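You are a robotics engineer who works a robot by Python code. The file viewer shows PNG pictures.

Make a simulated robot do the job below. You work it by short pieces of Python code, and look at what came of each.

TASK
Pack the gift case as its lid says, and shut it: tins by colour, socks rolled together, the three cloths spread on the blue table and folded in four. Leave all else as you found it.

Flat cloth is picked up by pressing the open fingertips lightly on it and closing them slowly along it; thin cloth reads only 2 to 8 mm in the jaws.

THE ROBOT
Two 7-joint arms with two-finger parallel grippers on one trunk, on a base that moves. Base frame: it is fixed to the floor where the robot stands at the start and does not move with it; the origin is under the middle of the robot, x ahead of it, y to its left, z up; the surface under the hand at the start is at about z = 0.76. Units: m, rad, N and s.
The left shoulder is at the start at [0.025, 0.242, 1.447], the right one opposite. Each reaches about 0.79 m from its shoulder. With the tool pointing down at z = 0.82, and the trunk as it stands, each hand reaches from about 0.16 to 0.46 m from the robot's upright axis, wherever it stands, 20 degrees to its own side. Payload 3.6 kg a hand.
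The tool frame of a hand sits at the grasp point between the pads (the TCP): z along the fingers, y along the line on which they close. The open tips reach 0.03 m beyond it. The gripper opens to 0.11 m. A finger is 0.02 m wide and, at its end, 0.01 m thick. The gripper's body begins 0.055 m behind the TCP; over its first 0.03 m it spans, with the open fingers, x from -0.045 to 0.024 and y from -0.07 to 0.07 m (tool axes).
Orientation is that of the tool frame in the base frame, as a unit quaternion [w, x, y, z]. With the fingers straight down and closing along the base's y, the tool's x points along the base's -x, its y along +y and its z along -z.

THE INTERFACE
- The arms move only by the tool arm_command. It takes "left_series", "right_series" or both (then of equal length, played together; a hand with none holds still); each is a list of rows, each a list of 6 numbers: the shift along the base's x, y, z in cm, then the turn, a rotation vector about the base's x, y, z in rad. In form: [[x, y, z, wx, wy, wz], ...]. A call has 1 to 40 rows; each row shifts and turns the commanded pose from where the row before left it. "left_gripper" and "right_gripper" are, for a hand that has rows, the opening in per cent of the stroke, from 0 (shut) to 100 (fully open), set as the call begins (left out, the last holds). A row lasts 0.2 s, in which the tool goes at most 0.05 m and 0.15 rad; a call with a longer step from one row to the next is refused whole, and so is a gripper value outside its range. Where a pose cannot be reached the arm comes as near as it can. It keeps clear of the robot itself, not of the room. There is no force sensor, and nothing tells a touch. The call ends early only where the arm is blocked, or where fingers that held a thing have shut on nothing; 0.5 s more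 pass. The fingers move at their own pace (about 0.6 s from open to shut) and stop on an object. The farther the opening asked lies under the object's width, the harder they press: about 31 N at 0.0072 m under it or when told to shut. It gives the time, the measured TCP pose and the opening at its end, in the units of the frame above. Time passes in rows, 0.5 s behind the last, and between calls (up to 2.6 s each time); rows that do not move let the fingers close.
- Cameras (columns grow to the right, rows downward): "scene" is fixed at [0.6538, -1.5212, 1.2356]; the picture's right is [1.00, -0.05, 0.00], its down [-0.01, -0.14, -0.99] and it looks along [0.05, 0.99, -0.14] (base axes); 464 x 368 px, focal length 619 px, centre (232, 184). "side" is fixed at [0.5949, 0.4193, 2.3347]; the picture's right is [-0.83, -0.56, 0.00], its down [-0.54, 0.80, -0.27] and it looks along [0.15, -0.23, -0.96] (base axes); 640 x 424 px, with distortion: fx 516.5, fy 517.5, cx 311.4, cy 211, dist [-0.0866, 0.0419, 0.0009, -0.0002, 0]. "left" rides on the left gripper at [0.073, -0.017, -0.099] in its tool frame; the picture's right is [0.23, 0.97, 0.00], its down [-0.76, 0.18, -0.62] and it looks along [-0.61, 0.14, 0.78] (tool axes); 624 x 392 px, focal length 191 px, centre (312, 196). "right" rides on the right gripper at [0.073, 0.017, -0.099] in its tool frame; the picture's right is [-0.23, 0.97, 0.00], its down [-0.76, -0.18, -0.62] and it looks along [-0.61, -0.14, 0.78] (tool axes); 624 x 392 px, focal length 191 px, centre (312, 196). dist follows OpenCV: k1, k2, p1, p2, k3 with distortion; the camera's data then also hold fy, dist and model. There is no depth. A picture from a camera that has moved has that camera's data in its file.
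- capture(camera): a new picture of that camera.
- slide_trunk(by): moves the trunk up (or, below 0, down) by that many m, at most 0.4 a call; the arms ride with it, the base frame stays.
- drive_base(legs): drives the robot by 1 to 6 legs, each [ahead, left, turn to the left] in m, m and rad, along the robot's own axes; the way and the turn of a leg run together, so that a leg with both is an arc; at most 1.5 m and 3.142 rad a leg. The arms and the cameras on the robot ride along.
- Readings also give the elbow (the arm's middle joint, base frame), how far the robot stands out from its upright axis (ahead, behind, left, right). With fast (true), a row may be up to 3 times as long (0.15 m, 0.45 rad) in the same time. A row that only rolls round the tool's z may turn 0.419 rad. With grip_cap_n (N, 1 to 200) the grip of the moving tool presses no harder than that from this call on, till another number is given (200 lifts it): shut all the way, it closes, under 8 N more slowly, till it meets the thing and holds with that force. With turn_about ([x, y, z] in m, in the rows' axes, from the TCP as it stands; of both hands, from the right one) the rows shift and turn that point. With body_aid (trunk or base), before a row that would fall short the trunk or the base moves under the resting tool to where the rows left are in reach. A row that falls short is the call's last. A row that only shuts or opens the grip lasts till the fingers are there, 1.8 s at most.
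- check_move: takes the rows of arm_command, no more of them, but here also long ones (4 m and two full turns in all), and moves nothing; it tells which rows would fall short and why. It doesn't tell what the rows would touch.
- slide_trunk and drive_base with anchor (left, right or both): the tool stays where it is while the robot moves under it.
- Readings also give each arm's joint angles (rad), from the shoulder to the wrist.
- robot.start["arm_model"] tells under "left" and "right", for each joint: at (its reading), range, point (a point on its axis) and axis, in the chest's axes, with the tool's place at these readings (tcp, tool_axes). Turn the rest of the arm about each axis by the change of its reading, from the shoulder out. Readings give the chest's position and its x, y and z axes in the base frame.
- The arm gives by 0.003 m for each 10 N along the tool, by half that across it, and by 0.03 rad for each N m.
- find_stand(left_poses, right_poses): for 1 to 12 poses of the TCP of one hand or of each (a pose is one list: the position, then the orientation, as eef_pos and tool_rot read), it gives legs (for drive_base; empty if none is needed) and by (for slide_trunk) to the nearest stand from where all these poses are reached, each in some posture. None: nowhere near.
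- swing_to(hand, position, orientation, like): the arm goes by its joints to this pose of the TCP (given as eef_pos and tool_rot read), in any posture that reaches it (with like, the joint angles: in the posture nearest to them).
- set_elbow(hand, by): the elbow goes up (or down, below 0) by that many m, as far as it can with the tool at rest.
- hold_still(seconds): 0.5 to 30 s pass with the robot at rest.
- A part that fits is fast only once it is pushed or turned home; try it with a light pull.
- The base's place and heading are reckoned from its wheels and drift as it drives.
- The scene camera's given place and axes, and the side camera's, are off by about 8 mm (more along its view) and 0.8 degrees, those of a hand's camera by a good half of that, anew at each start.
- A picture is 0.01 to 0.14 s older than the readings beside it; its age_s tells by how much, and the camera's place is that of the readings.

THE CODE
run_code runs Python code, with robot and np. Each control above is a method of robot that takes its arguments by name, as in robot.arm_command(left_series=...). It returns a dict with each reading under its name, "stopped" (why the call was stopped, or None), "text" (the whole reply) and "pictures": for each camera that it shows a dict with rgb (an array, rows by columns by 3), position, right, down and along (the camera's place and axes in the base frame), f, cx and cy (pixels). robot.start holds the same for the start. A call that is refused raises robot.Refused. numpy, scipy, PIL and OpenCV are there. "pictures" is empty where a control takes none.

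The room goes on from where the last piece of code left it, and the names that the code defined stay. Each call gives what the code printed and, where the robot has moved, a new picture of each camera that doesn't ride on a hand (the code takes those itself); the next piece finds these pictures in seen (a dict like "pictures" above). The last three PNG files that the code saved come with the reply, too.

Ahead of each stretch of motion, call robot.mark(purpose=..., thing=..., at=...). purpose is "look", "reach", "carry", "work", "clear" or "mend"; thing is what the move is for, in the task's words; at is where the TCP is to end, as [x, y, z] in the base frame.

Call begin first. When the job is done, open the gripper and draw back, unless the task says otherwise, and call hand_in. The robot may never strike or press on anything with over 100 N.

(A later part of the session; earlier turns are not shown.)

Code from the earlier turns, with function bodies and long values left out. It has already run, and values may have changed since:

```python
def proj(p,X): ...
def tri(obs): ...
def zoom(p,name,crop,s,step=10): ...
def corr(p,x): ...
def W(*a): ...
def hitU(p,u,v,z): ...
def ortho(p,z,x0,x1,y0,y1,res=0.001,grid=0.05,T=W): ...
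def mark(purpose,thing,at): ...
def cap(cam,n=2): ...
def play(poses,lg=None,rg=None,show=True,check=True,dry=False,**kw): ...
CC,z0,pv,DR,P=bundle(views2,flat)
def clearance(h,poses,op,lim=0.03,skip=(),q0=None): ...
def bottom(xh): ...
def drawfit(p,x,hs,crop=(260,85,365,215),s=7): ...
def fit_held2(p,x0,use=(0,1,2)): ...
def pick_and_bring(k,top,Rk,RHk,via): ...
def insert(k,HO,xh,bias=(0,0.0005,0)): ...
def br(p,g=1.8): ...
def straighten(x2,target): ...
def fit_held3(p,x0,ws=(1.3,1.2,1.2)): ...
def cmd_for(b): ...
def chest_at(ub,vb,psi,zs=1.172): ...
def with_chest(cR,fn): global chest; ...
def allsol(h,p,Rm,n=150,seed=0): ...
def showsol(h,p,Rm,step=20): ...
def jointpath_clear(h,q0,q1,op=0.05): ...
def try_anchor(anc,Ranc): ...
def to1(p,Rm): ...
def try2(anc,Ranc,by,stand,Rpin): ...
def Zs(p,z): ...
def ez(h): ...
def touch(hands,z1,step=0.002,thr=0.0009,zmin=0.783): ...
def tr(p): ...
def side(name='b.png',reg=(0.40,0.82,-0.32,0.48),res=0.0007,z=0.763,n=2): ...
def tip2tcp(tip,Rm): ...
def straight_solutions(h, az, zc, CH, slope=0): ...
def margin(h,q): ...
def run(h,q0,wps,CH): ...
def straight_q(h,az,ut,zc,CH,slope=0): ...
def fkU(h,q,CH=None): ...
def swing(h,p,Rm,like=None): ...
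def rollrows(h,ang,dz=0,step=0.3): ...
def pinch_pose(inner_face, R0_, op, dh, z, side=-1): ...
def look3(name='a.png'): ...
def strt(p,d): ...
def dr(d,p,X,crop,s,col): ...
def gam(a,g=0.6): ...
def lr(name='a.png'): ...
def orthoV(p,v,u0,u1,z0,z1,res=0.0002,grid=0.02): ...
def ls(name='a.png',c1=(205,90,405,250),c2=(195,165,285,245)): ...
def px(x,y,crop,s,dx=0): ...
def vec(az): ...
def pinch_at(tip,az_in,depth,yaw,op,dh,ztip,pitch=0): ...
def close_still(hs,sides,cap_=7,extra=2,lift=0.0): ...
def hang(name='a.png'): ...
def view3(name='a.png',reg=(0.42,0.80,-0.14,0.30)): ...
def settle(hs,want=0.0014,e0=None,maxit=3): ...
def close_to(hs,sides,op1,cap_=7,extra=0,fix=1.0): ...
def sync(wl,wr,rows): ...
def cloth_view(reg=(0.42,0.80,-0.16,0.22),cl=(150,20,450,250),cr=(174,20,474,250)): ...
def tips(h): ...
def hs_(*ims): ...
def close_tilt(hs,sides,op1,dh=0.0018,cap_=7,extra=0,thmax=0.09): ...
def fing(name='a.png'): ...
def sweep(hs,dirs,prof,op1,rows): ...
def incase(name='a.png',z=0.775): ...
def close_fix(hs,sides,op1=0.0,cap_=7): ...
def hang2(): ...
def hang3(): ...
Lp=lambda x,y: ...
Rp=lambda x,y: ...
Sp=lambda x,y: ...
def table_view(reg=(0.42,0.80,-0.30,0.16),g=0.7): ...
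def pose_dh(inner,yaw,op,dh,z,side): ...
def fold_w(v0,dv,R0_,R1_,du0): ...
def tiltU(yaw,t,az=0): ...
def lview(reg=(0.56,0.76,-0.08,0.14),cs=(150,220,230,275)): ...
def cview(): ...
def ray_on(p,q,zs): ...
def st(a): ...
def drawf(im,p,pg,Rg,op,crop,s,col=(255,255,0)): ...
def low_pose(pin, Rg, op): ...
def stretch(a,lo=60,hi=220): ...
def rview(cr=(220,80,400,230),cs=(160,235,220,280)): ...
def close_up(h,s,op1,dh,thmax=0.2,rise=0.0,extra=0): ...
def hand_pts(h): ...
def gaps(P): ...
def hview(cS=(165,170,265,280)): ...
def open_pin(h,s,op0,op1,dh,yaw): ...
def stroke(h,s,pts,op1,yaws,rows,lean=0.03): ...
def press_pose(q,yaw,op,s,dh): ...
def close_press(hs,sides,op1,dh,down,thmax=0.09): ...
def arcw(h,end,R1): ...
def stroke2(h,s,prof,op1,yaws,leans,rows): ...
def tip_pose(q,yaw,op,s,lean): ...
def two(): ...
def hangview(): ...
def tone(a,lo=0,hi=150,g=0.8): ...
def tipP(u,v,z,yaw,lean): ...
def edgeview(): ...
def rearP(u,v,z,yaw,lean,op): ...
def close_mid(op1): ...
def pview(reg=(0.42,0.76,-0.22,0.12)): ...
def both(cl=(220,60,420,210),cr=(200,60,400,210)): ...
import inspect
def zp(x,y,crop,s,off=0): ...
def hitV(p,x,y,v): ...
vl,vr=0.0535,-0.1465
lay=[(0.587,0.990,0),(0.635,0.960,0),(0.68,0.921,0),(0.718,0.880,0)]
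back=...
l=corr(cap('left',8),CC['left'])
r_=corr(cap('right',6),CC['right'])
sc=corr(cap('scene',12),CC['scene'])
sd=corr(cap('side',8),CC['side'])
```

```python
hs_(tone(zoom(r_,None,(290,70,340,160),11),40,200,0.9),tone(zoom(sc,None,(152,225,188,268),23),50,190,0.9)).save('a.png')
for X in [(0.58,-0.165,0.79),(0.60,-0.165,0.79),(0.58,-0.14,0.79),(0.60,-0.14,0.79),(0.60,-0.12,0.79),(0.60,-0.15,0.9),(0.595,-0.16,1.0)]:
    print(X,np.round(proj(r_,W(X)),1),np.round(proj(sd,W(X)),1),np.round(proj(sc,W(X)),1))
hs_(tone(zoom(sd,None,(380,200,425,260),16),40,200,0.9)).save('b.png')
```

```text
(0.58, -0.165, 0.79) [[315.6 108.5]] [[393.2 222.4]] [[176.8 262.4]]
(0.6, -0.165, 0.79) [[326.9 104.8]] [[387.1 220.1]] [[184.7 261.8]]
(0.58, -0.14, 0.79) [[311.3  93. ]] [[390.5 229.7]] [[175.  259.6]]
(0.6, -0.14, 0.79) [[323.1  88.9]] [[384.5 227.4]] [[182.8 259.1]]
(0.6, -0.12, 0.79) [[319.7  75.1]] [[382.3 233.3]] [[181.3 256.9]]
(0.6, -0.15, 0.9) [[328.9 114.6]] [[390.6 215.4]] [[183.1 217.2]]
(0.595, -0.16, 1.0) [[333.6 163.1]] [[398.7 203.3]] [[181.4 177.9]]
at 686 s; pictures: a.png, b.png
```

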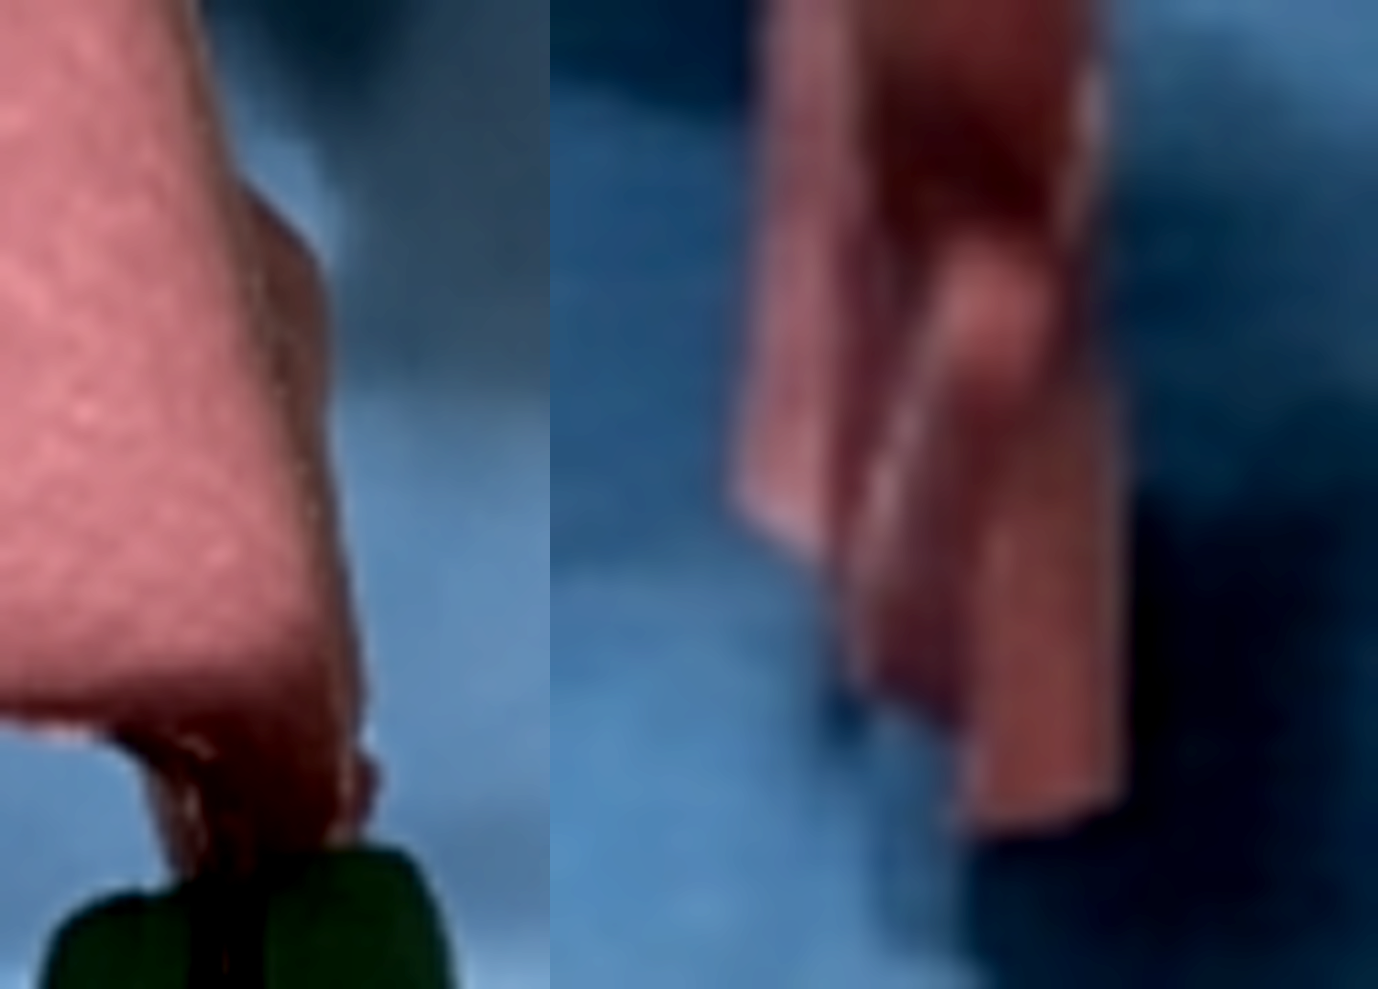

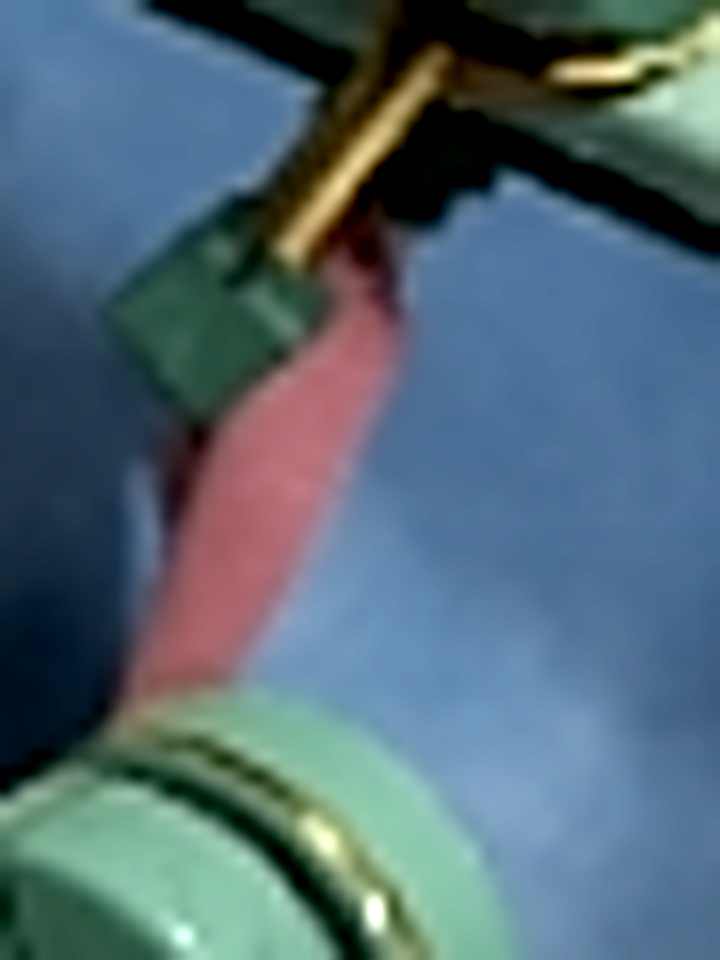

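```python
pts=[(0.556,0.022,0.996),(0.585,0.003,0.968),(0.622,-0.018,0.950),(0.655,-0.018,0.936)]
wl=[tipP(u,vl+dv,z,-90,0) for u,dv,z in pts]; wr=[tipP(u,vr+dv,z,267,0) for u,dv,z in pts]
P=sync(wl,wr,[3,3,3,2]); print(min(gaps(P)))
mark('mend','pink cloth',wl[-1][0])
play(P)
l=corr(cap('left',3),CC['left']); r_=corr(cap('right',3),CC['right']); sc=corr(cap('scene',6),CC['scene']); sd=corr(cap('side',4),CC['side'])
reg=(0.50,0.72,-0.22,0.12)
hs_(gam(ortho(l,0.763,*reg,res=0.00036),0.7),gam(ortho(r_,0.763,*reg,res=0.00036),0.7)).save('a.png')
hs_(gam(ortho(sd,0.763,*reg,res=0.00036),0.7),gam(zoom(sc,None,(150,190,230,280),8),0.7)).save('b.png')
```

```text
0.053
left err mm [-0.6  1.3 -1.3] rot [-0.003 -0.003  0.   ]
right err mm [-0.3 -1.1 -0.7] rot [-0.    -0.003 -0.003]
t 688.3 base [ 0.1876 -0.1346] 2.0 chest [ 0.2473 -0.1315  1.1717] out [0.53, 0.31, 0.48, 0.38]
  left [0.6544 0.0368 0.9647] z [ 0. -0. -1.] y [1. 0. 0.] open 0.0018 elbow [0.51 0.29 1.14] q [ 1.6   0.67 -1.44  1.88 -2.33  2.01  2.07]
  right [ 0.6547 -0.1656  0.9653] z [ 0. -0. -1.] y [ 1.   -0.05  0.  ] open 0.0021 elbow [ 0.57 -0.43  1.08] q [ 1.42  0.32 -1.22  1.74  2.18 -2.35 -2.41]
at 689 s; pictures: scene, side, a.png, b.png
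```

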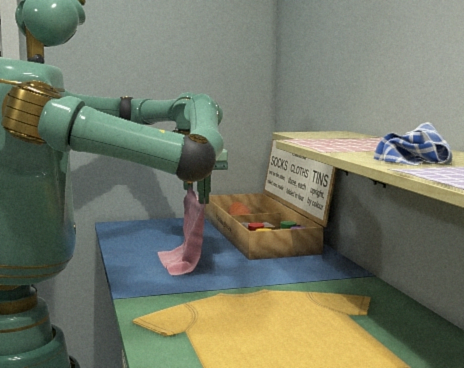

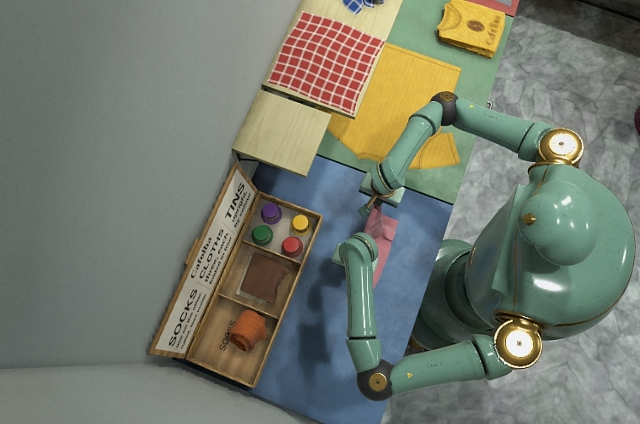

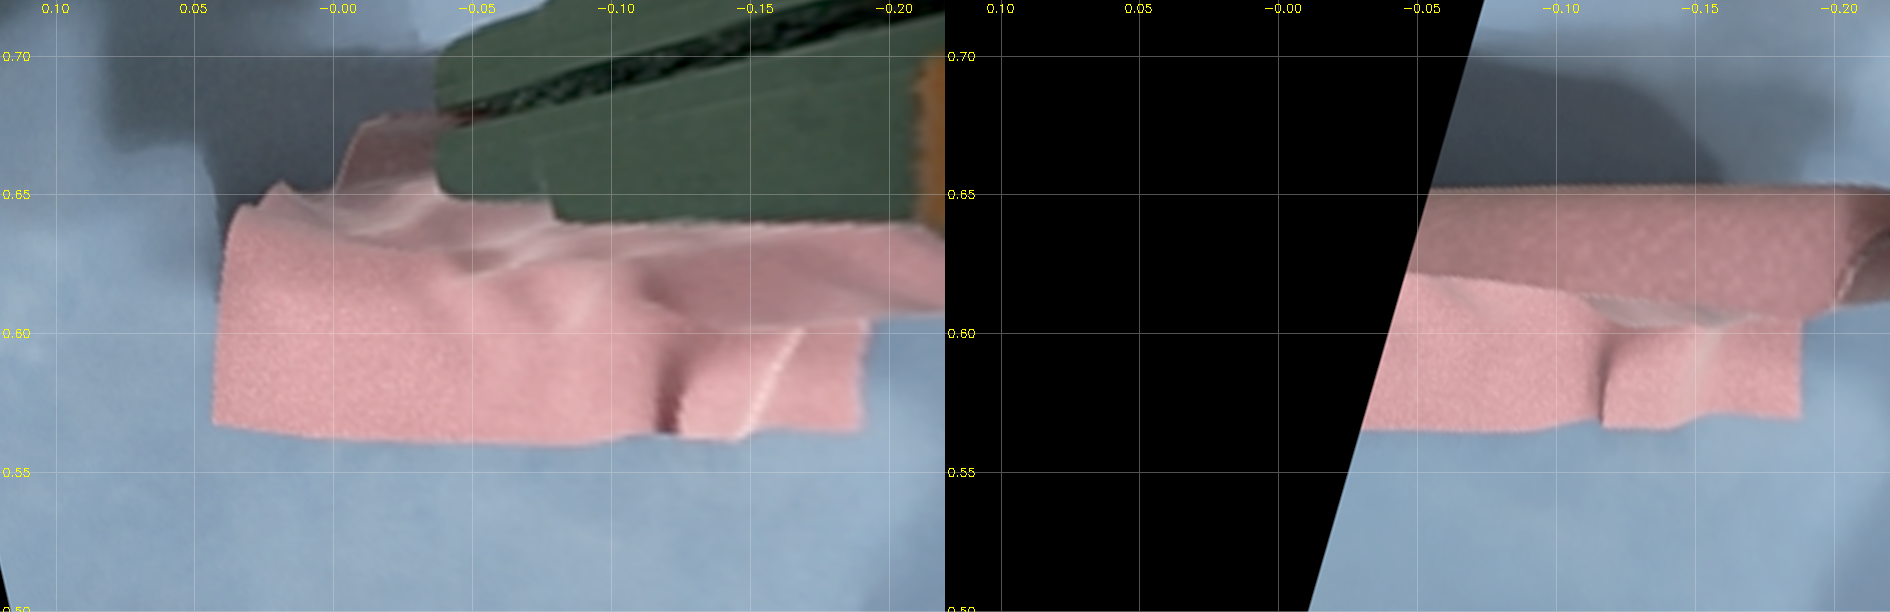

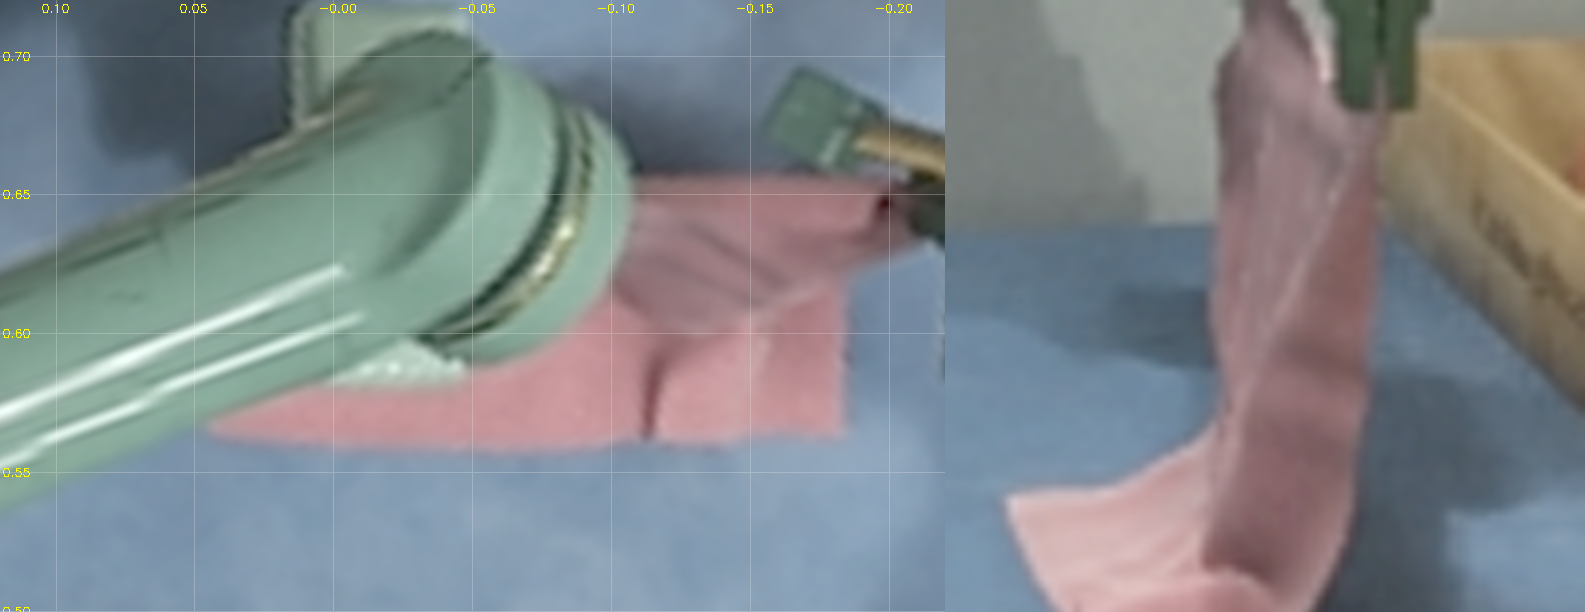

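```python
pts=[(0.684,-0.020,0.902),(0.706,-0.022,0.868)]
wl=[tipP(u,vl+dv,z,-90,0) for u,dv,z in pts]; wr=[tipP(u,vr+dv,z,267,0) for u,dv,z in pts]
P=sync(wl,wr,[2,3]); print(min(gaps(P)))
mark('work','pink cloth',wl[-1][0])
play(P)
def layview(reg=(0.52,0.74,-0.23,0.11)):
    l=corr(cap('left',3),CC['left']); r_=corr(cap('right',3),CC['right']); sc=corr(cap('scene',6),CC['scene']); sd=corr(cap('side',4),CC['side'])
    hs_(gam(ortho(l,0.763,*reg,res=0.00036),0.7),gam(ortho(r_,0.763,*reg,res=0.00036),0.7)).save('a.png')
    hs_(gam(ortho(sd,0.763,*reg,res=0.00036),0.7),gam(zoom(sc,None,(145,213,235,281),9),0.7)).save('b.png'); return l,r_,sc,sd
l,r_,sc,sd=layview()
```

```text
0.055
left err mm [-1.   1.2 -0.9] rot [-0.003 -0.003  0.   ]
right err mm [-0.5 -0.6 -1.6] rot [-0.002 -0.001 -0.001]
t 690.3 base [ 0.1876 -0.1346] 2.0 chest [ 0.2476 -0.1312  1.1707] out [0.58, 0.31, 0.45, 0.36]
  left [0.705  0.0327 0.8971] z [ 0. -0. -1.] y [1. 0. 0.] open 0.0018 elbow [0.53 0.26 1.1 ] q [ 1.49  0.56 -1.48  1.6  -2.37  1.86  1.98]
  right [ 0.7055 -0.1691  0.8964] z [ 0. -0. -1.] y [ 1.   -0.05  0.  ] open 0.0021 elbow [ 0.55 -0.41  1.03] q [ 1.22  0.23 -1.09  1.48  1.87 -2.32 -2.71]
at 691 s; pictures: scene, side, a.png, b.png
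```

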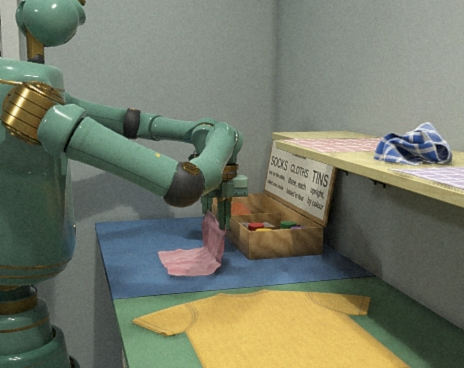

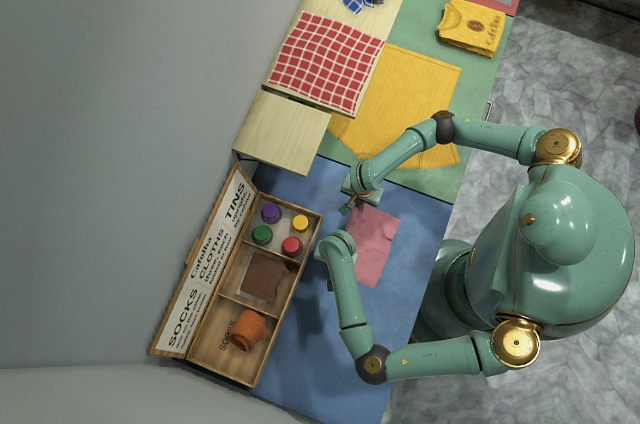

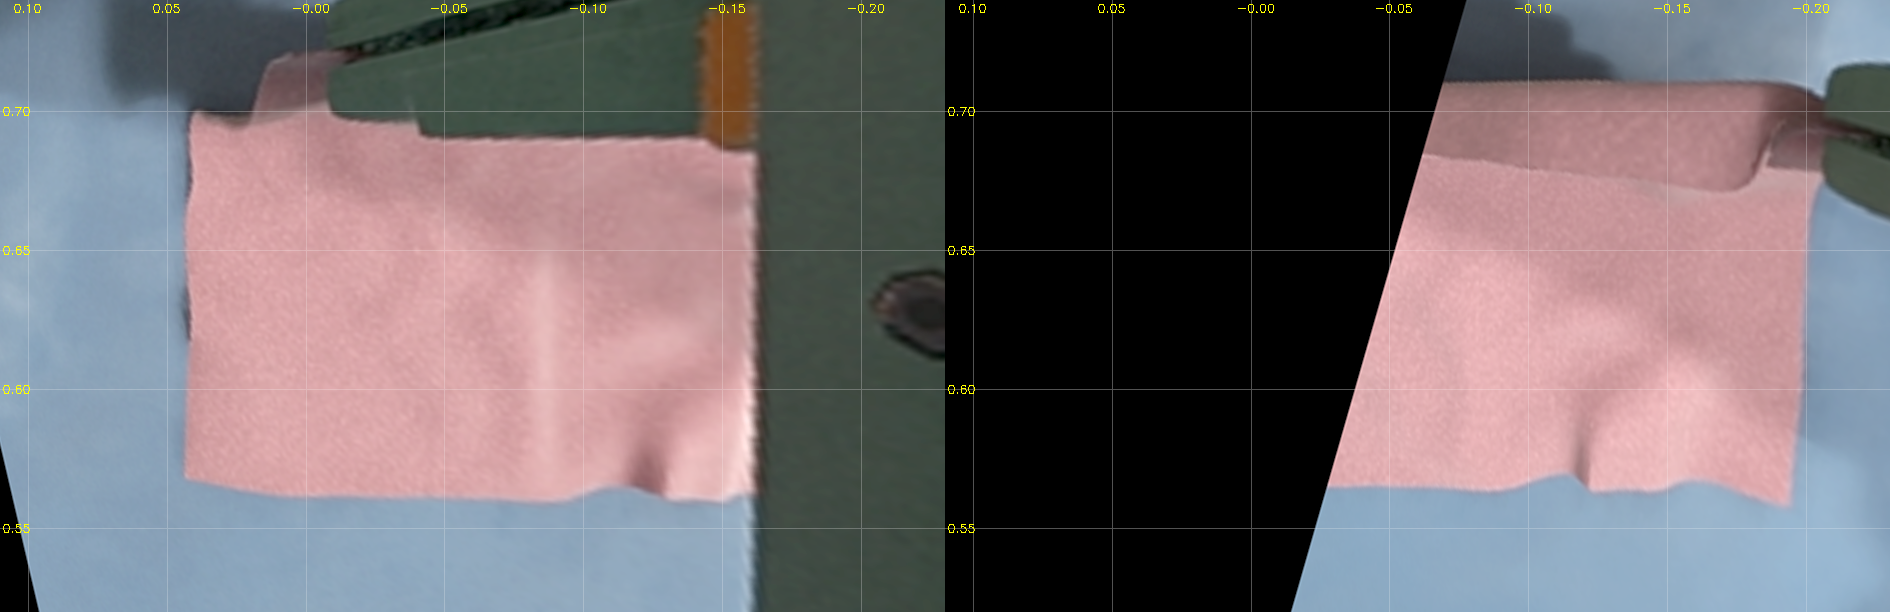

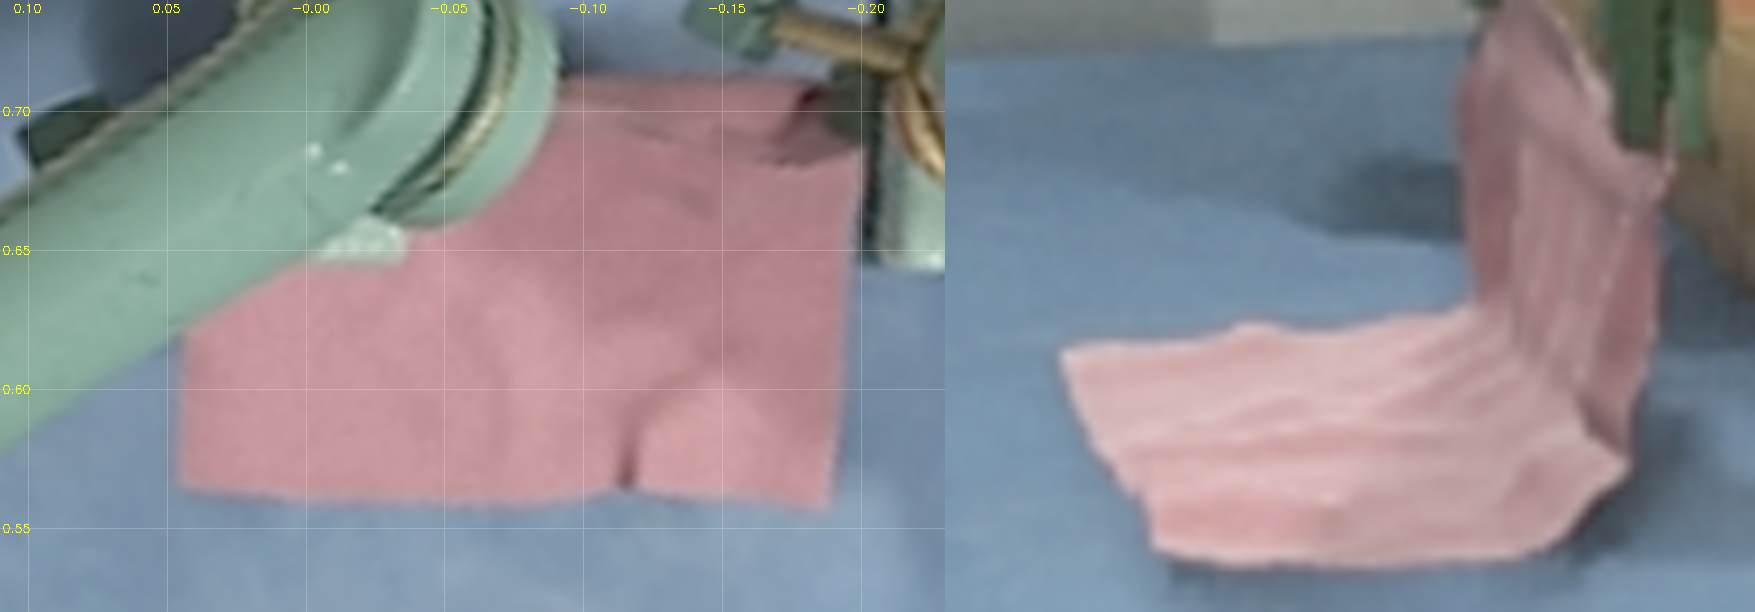

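```python
hs_(gam(zoom(r_,None,(230,0,380,200),5),0.7),gam(zoom(l,None,(250,60,390,200),7),0.7)).save('a.png')
hs_(tone(zoom(sc,None,(195,205,235,245),22),30,200,0.8),tone(zoom(sd,None,(335,195,375,235),22),30,200,0.8)).save('b.png')
```

```text
at 691 s; pictures: a.png, b.png
```

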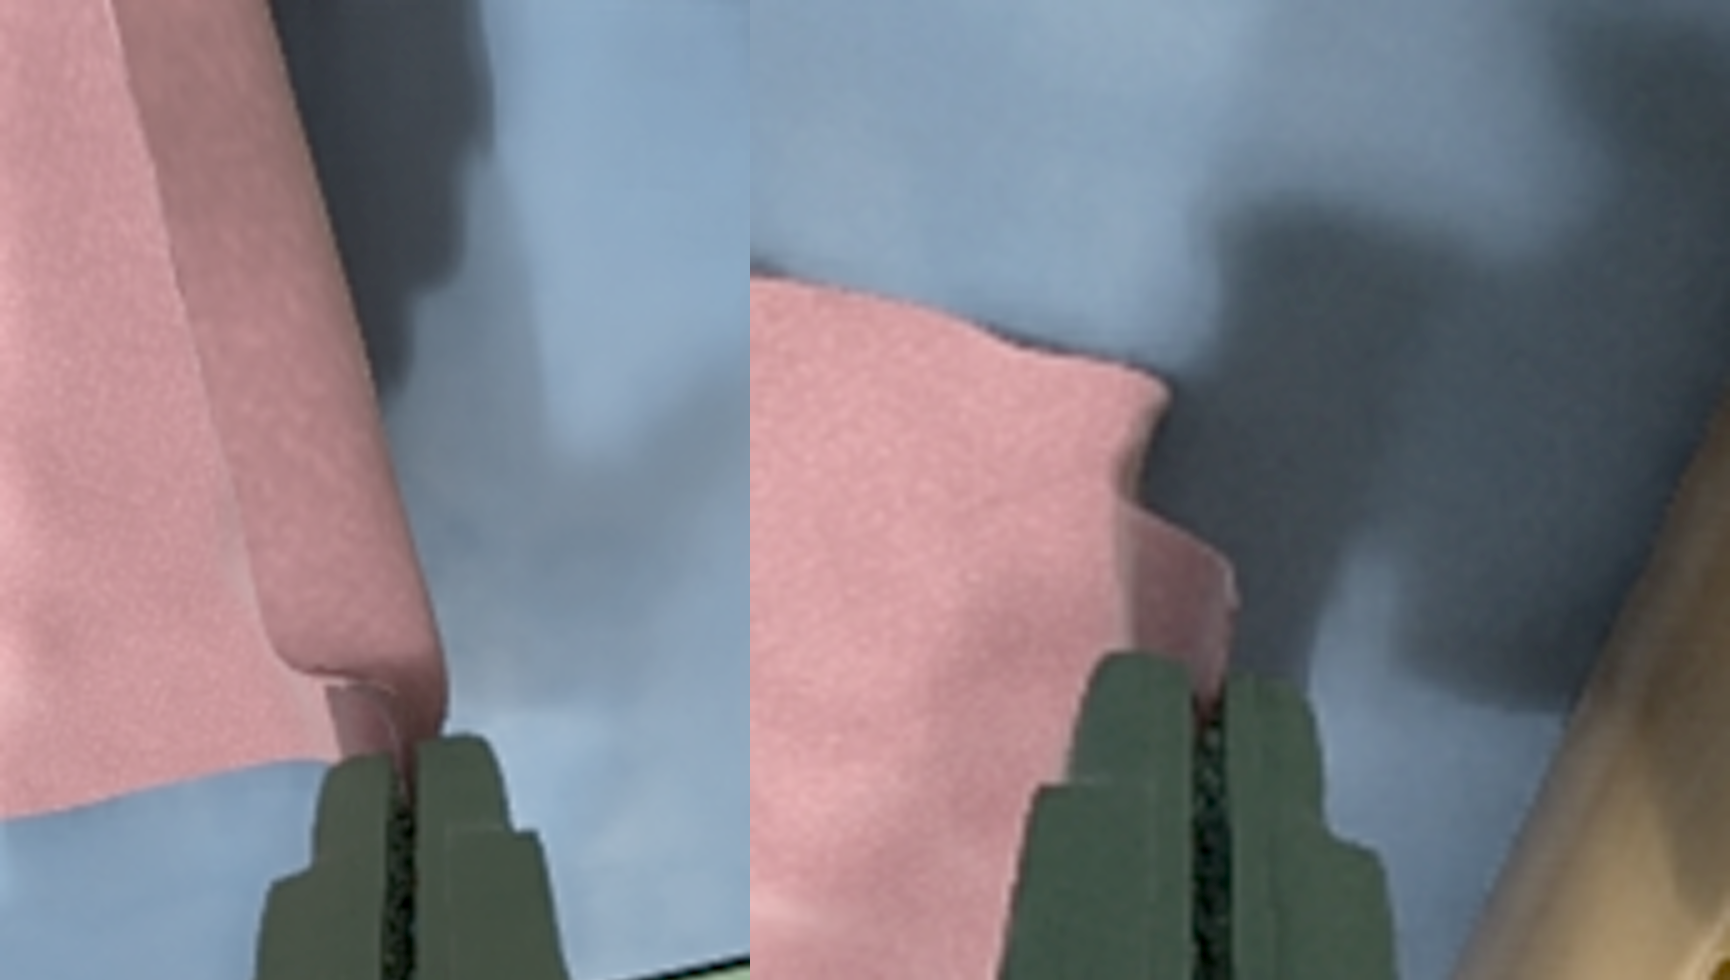

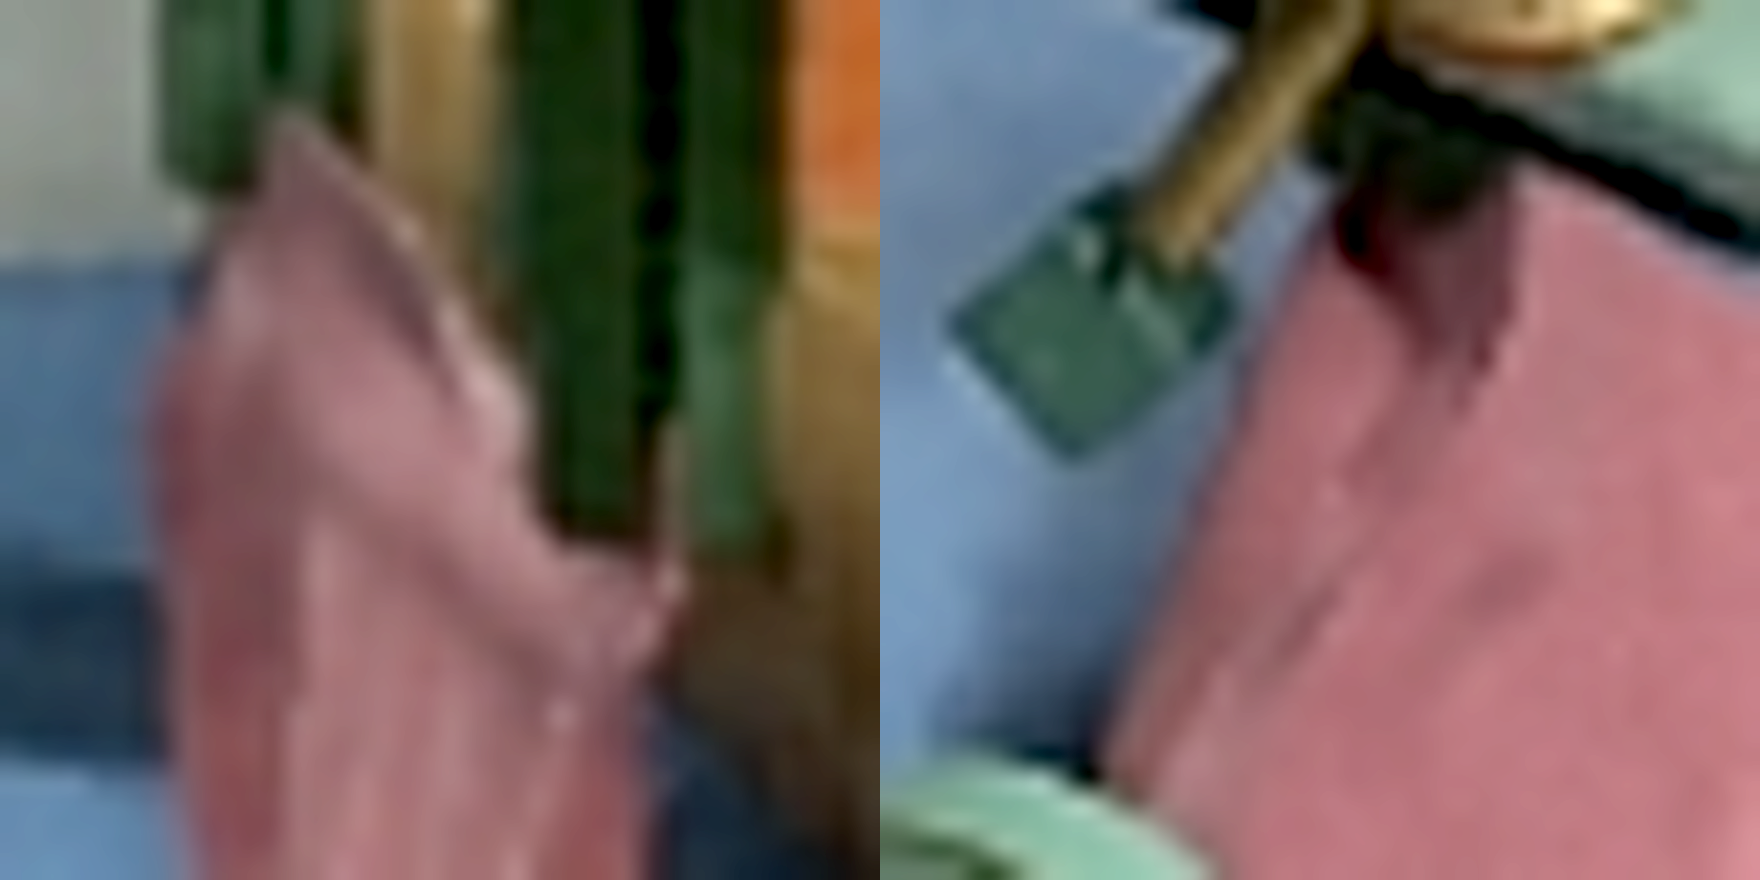

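```python
wl=[tipP(0.68,0.026,0.868,-90,-0.08),tipP(0.645,0.0215,0.860,-90,-0.16)]
wr=[tipP(0.68,-0.179,0.868,267,-0.12),tipP(0.645,-0.1875,0.860,268,-0.25)]
P=sync(wl,wr,[2,3]); print(min(gaps(P)))
mark('work','pink cloth',tipP(0.57,0.0215,0.78,-90,-0.33)[0])
play(P)
def foldview():
    l=corr(cap('left',3),CC['left']); r_=corr(cap('right',3),CC['right']); sc=corr(cap('scene',6),CC['scene']); sd=corr(cap('side',4),CC['side'])
    hs_(gam(zoom(r_,None,(200,0,400,200),4),0.7),gam(zoom(l,None,(220,40,420,200),5),0.7)).save('a.png')
    hs_(gam(ortho(sd,0.763,0.52,0.74,-0.23,0.11,res=0.00036),0.7),gam(zoom(sc,None,(145,213,235,281),9),0.7)).save('b.png'); return l,r_,sc,sd
l,r_,sc,sd=foldview()
```

```text
0.058
left err mm [-1.8  0.6 -1.6] rot [-0.005 -0.003 -0.001]
right err mm [-0.8 -0.2 -0.3] rot [0.01  0.001 0.003]
t 692.4 base [ 0.1876 -0.1346] 2.0 chest [ 0.2477 -0.1312  1.1708] out [0.5, 0.31, 0.48, 0.41]
  left [0.6384 0.0221 0.888 ] z [ 0.16 -0.   -0.99] y [0.99 0.   0.16] open 0.0018 elbow [0.5  0.29 1.09] q [ 1.41  0.68 -1.5   2.01 -2.58  1.83  2.29]
  right [ 0.6368 -0.1877  0.8888] z [ 0.25  0.01 -0.97] y [ 0.97 -0.03  0.25] open 0.0021 elbow [ 0.52 -0.46  1.  ] q [ 1.08  0.4  -1.17  1.99  1.65 -2.32 -2.48]
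at 693 s; pictures: scene, side, a.png, b.png
```

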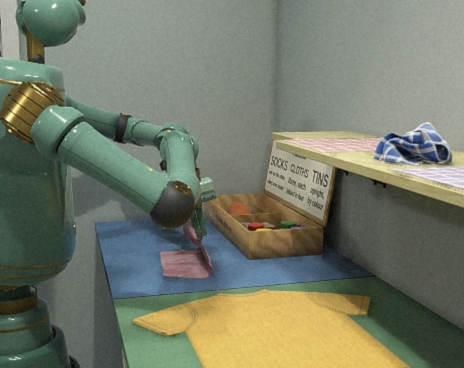

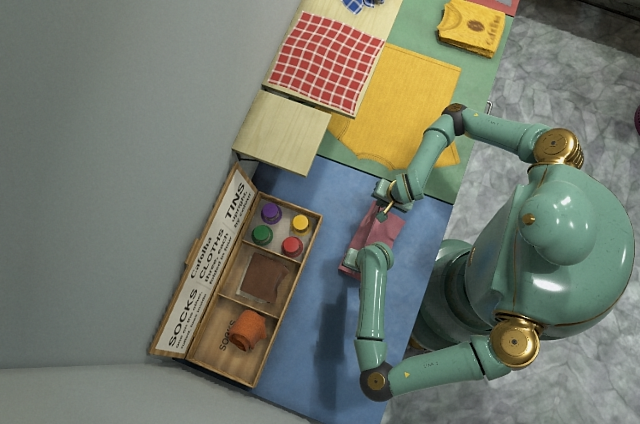

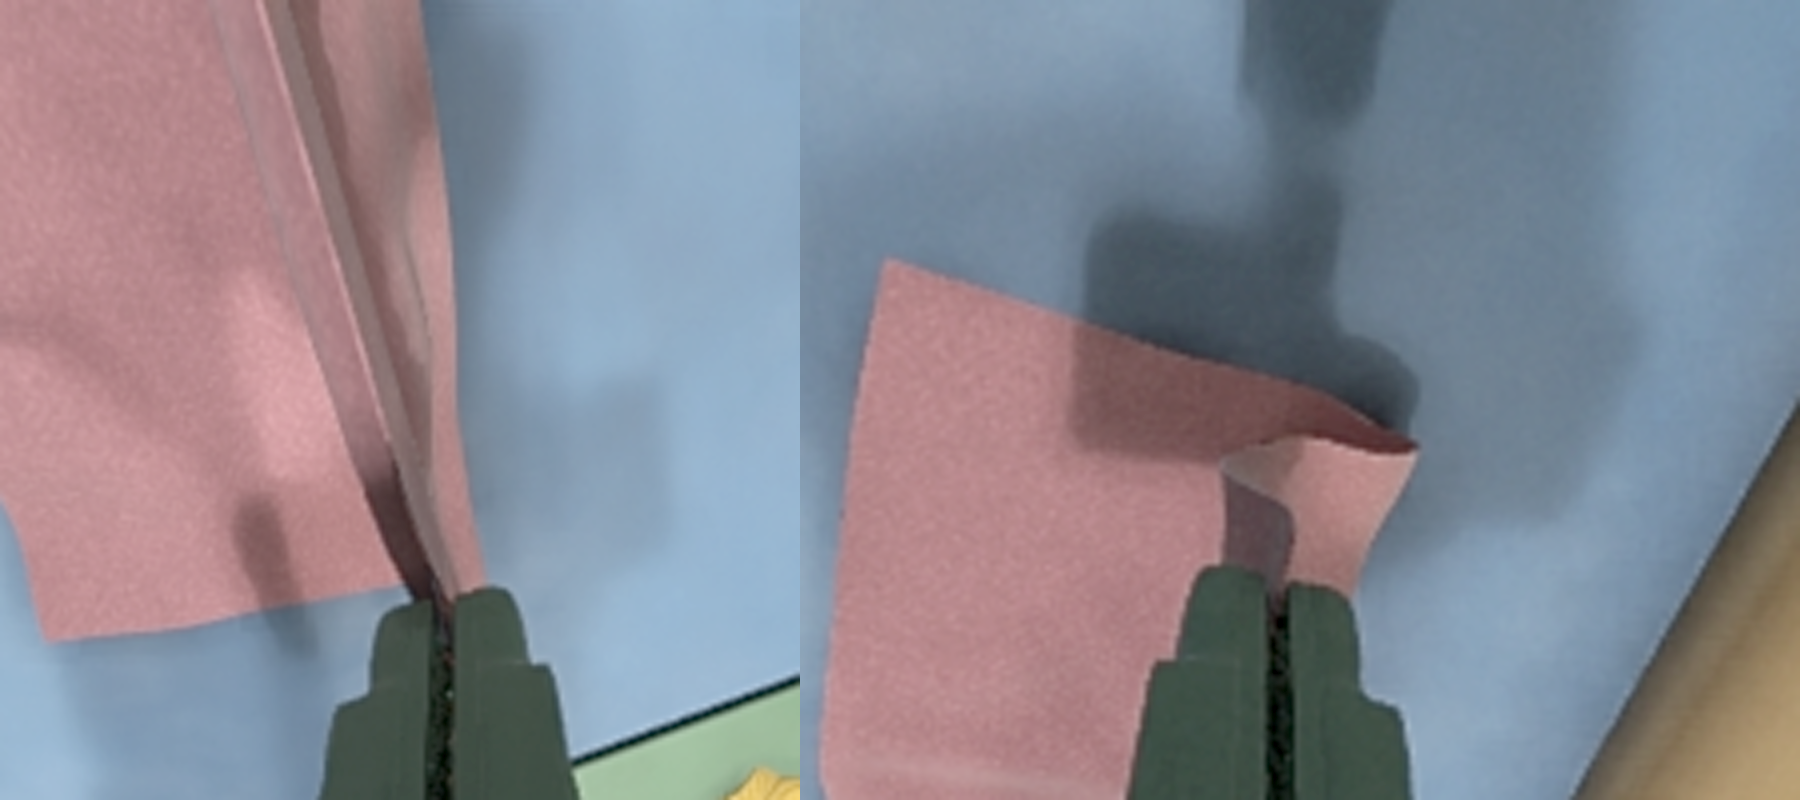

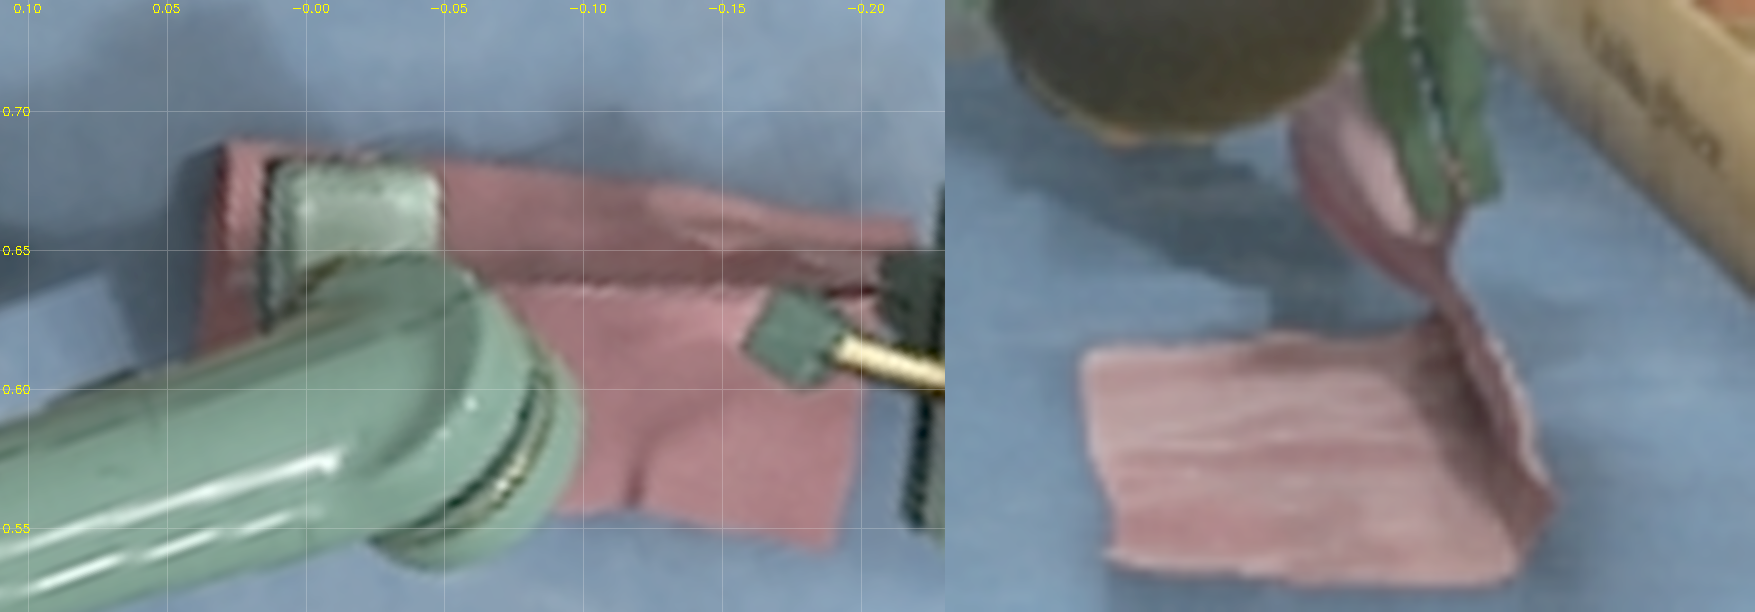

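```python
AL=hitU(l,220+(886-800)/5,40+259/5,0.762); AR=hitU(r_,200+46/4,640/4,0.763)
print('AL',AL.round(4),'AR',AR.round(4))
print('left side',hitU(l,220+(1330-800)/5,40+392/5,0.763).round(3),'fold',hitU(l,220+(1418-800)/5,40+447/5,0.785).round(3))
print('right side',hitU(r_,200+400/4,582/4,0.763).round(3))
print('held left corner', [hitU(l,220+(1290-800)/5,40+510/5,z).round(3) for z in (0.86,0.85)],[hitU(l,220+(1224-800)/5,40+468/5,z).round(3) for z in (0.84,0.83)])
reg=(0.52,0.74,-0.23,0.11)
hs_(gam(ortho(l,0.763,*reg,res=0.00036),0.7),gam(ortho(r_,0.763,*reg,res=0.00036),0.7)).save('a.png')
```

```text
AL [0.575  0.0402 0.762 ] AR [ 0.5447 -0.1928  0.763 ]
left side [0.672 0.032 0.763] fold [0.688 0.03  0.785]
right side [ 0.646 -0.212  0.763]
held left corner [array([0.641, 0.043, 0.86 ]), array([0.644, 0.039, 0.85 ])] [array([0.635, 0.04 , 0.84 ]), array([0.637, 0.036, 0.83 ])]
at 693 s; pictures: a.png
```

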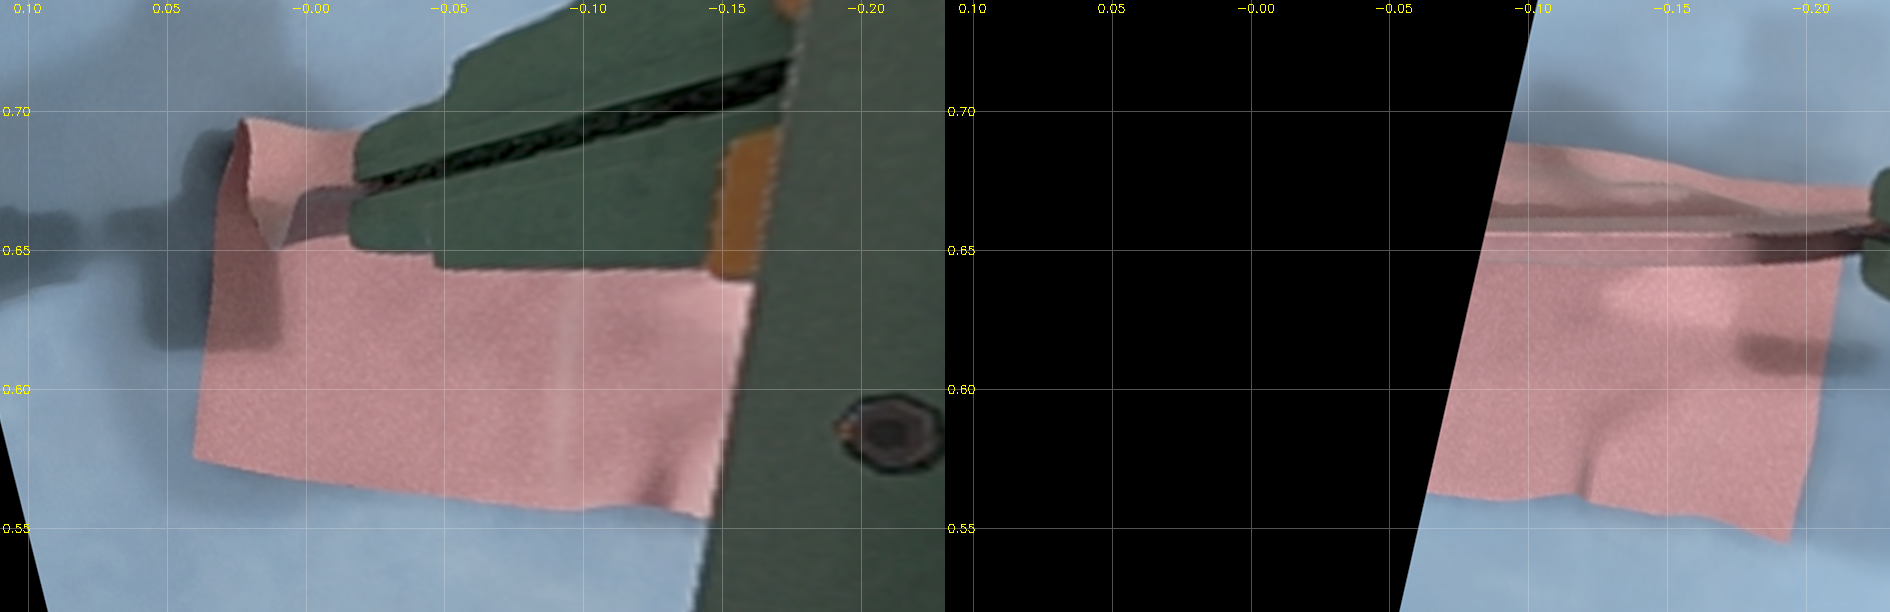

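```python
wl=[tipP(0.610,0.0215,0.838,-93,-0.22),tipP(0.586,0.022,0.806,-96,-0.28),tipP(0.576,0.022,0.788,-96,-0.30)]
wr=[tipP(0.596,-0.187,0.838,266,-0.38),tipP(0.565,-0.186,0.806,264,-0.5),tipP(0.553,-0.1858,0.788,263.5,-0.55)]
P=sync(wl,wr,[2,2,2]); print(min(gaps(P)))
print([round(np.linalg.norm((a[0]+a[1][:,2]*0.03)-(b[0]+b[1][:,2]*0.03)),4) for a,b in zip(P['left'],P['right'])])
for h in P: o=clearance(h,P[h],0.004)
play(P)
l,r_,sc,sd=foldview()
```

```text
0.065
[np.float64(0.2089), np.float64(0.209), np.float64(0.209), np.float64(0.2091), np.float64(0.2091), np.float64(0.2091)]
left 6 rows; ik err 0.0002 end q [ 1.45  0.69 -1.91  2.23 -2.86  1.59  2.68] elbow [0.5  0.3  1.09] {('table', 'hand'): (0.025, 5)}
right 6 rows; ik err 0.0 end q [ 0.82  0.44 -1.51  2.25  0.99 -2.31 -2.17] elbow [ 0.46 -0.47  0.94] {('table', 'hand'): (0.022, 5)}
left err mm [-2.5  0.8 -1. ] rot [-0.007 -0.002 -0.002]
right err mm [-1.4 -0.1  0. ] rot [0.011 0.001 0.004]
t 694.2 base [ 0.1876 -0.1346] 2.0 chest [ 0.2473 -0.1311  1.1707] out [0.42, 0.31, 0.49, 0.41]
  left [0.5647 0.0228 0.8157] z [ 0.3  -0.01 -0.95] y [ 0.95 -0.1   0.3 ] open 0.0018 elbow [0.5  0.3  1.09] q [ 1.46  0.7  -1.94  2.24 -2.87  1.57  2.7 ]
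  right [ 0.5359 -0.1859  0.8136] z [ 0.52  0.01 -0.85] y [ 0.85 -0.12  0.52] open 0.0021 elbow [ 0.46 -0.47  0.93] q [ 0.82  0.44 -1.51  2.26  0.97 -2.3  -2.18]
at 694 s; pictures: scene, side, a.png, b.png
```

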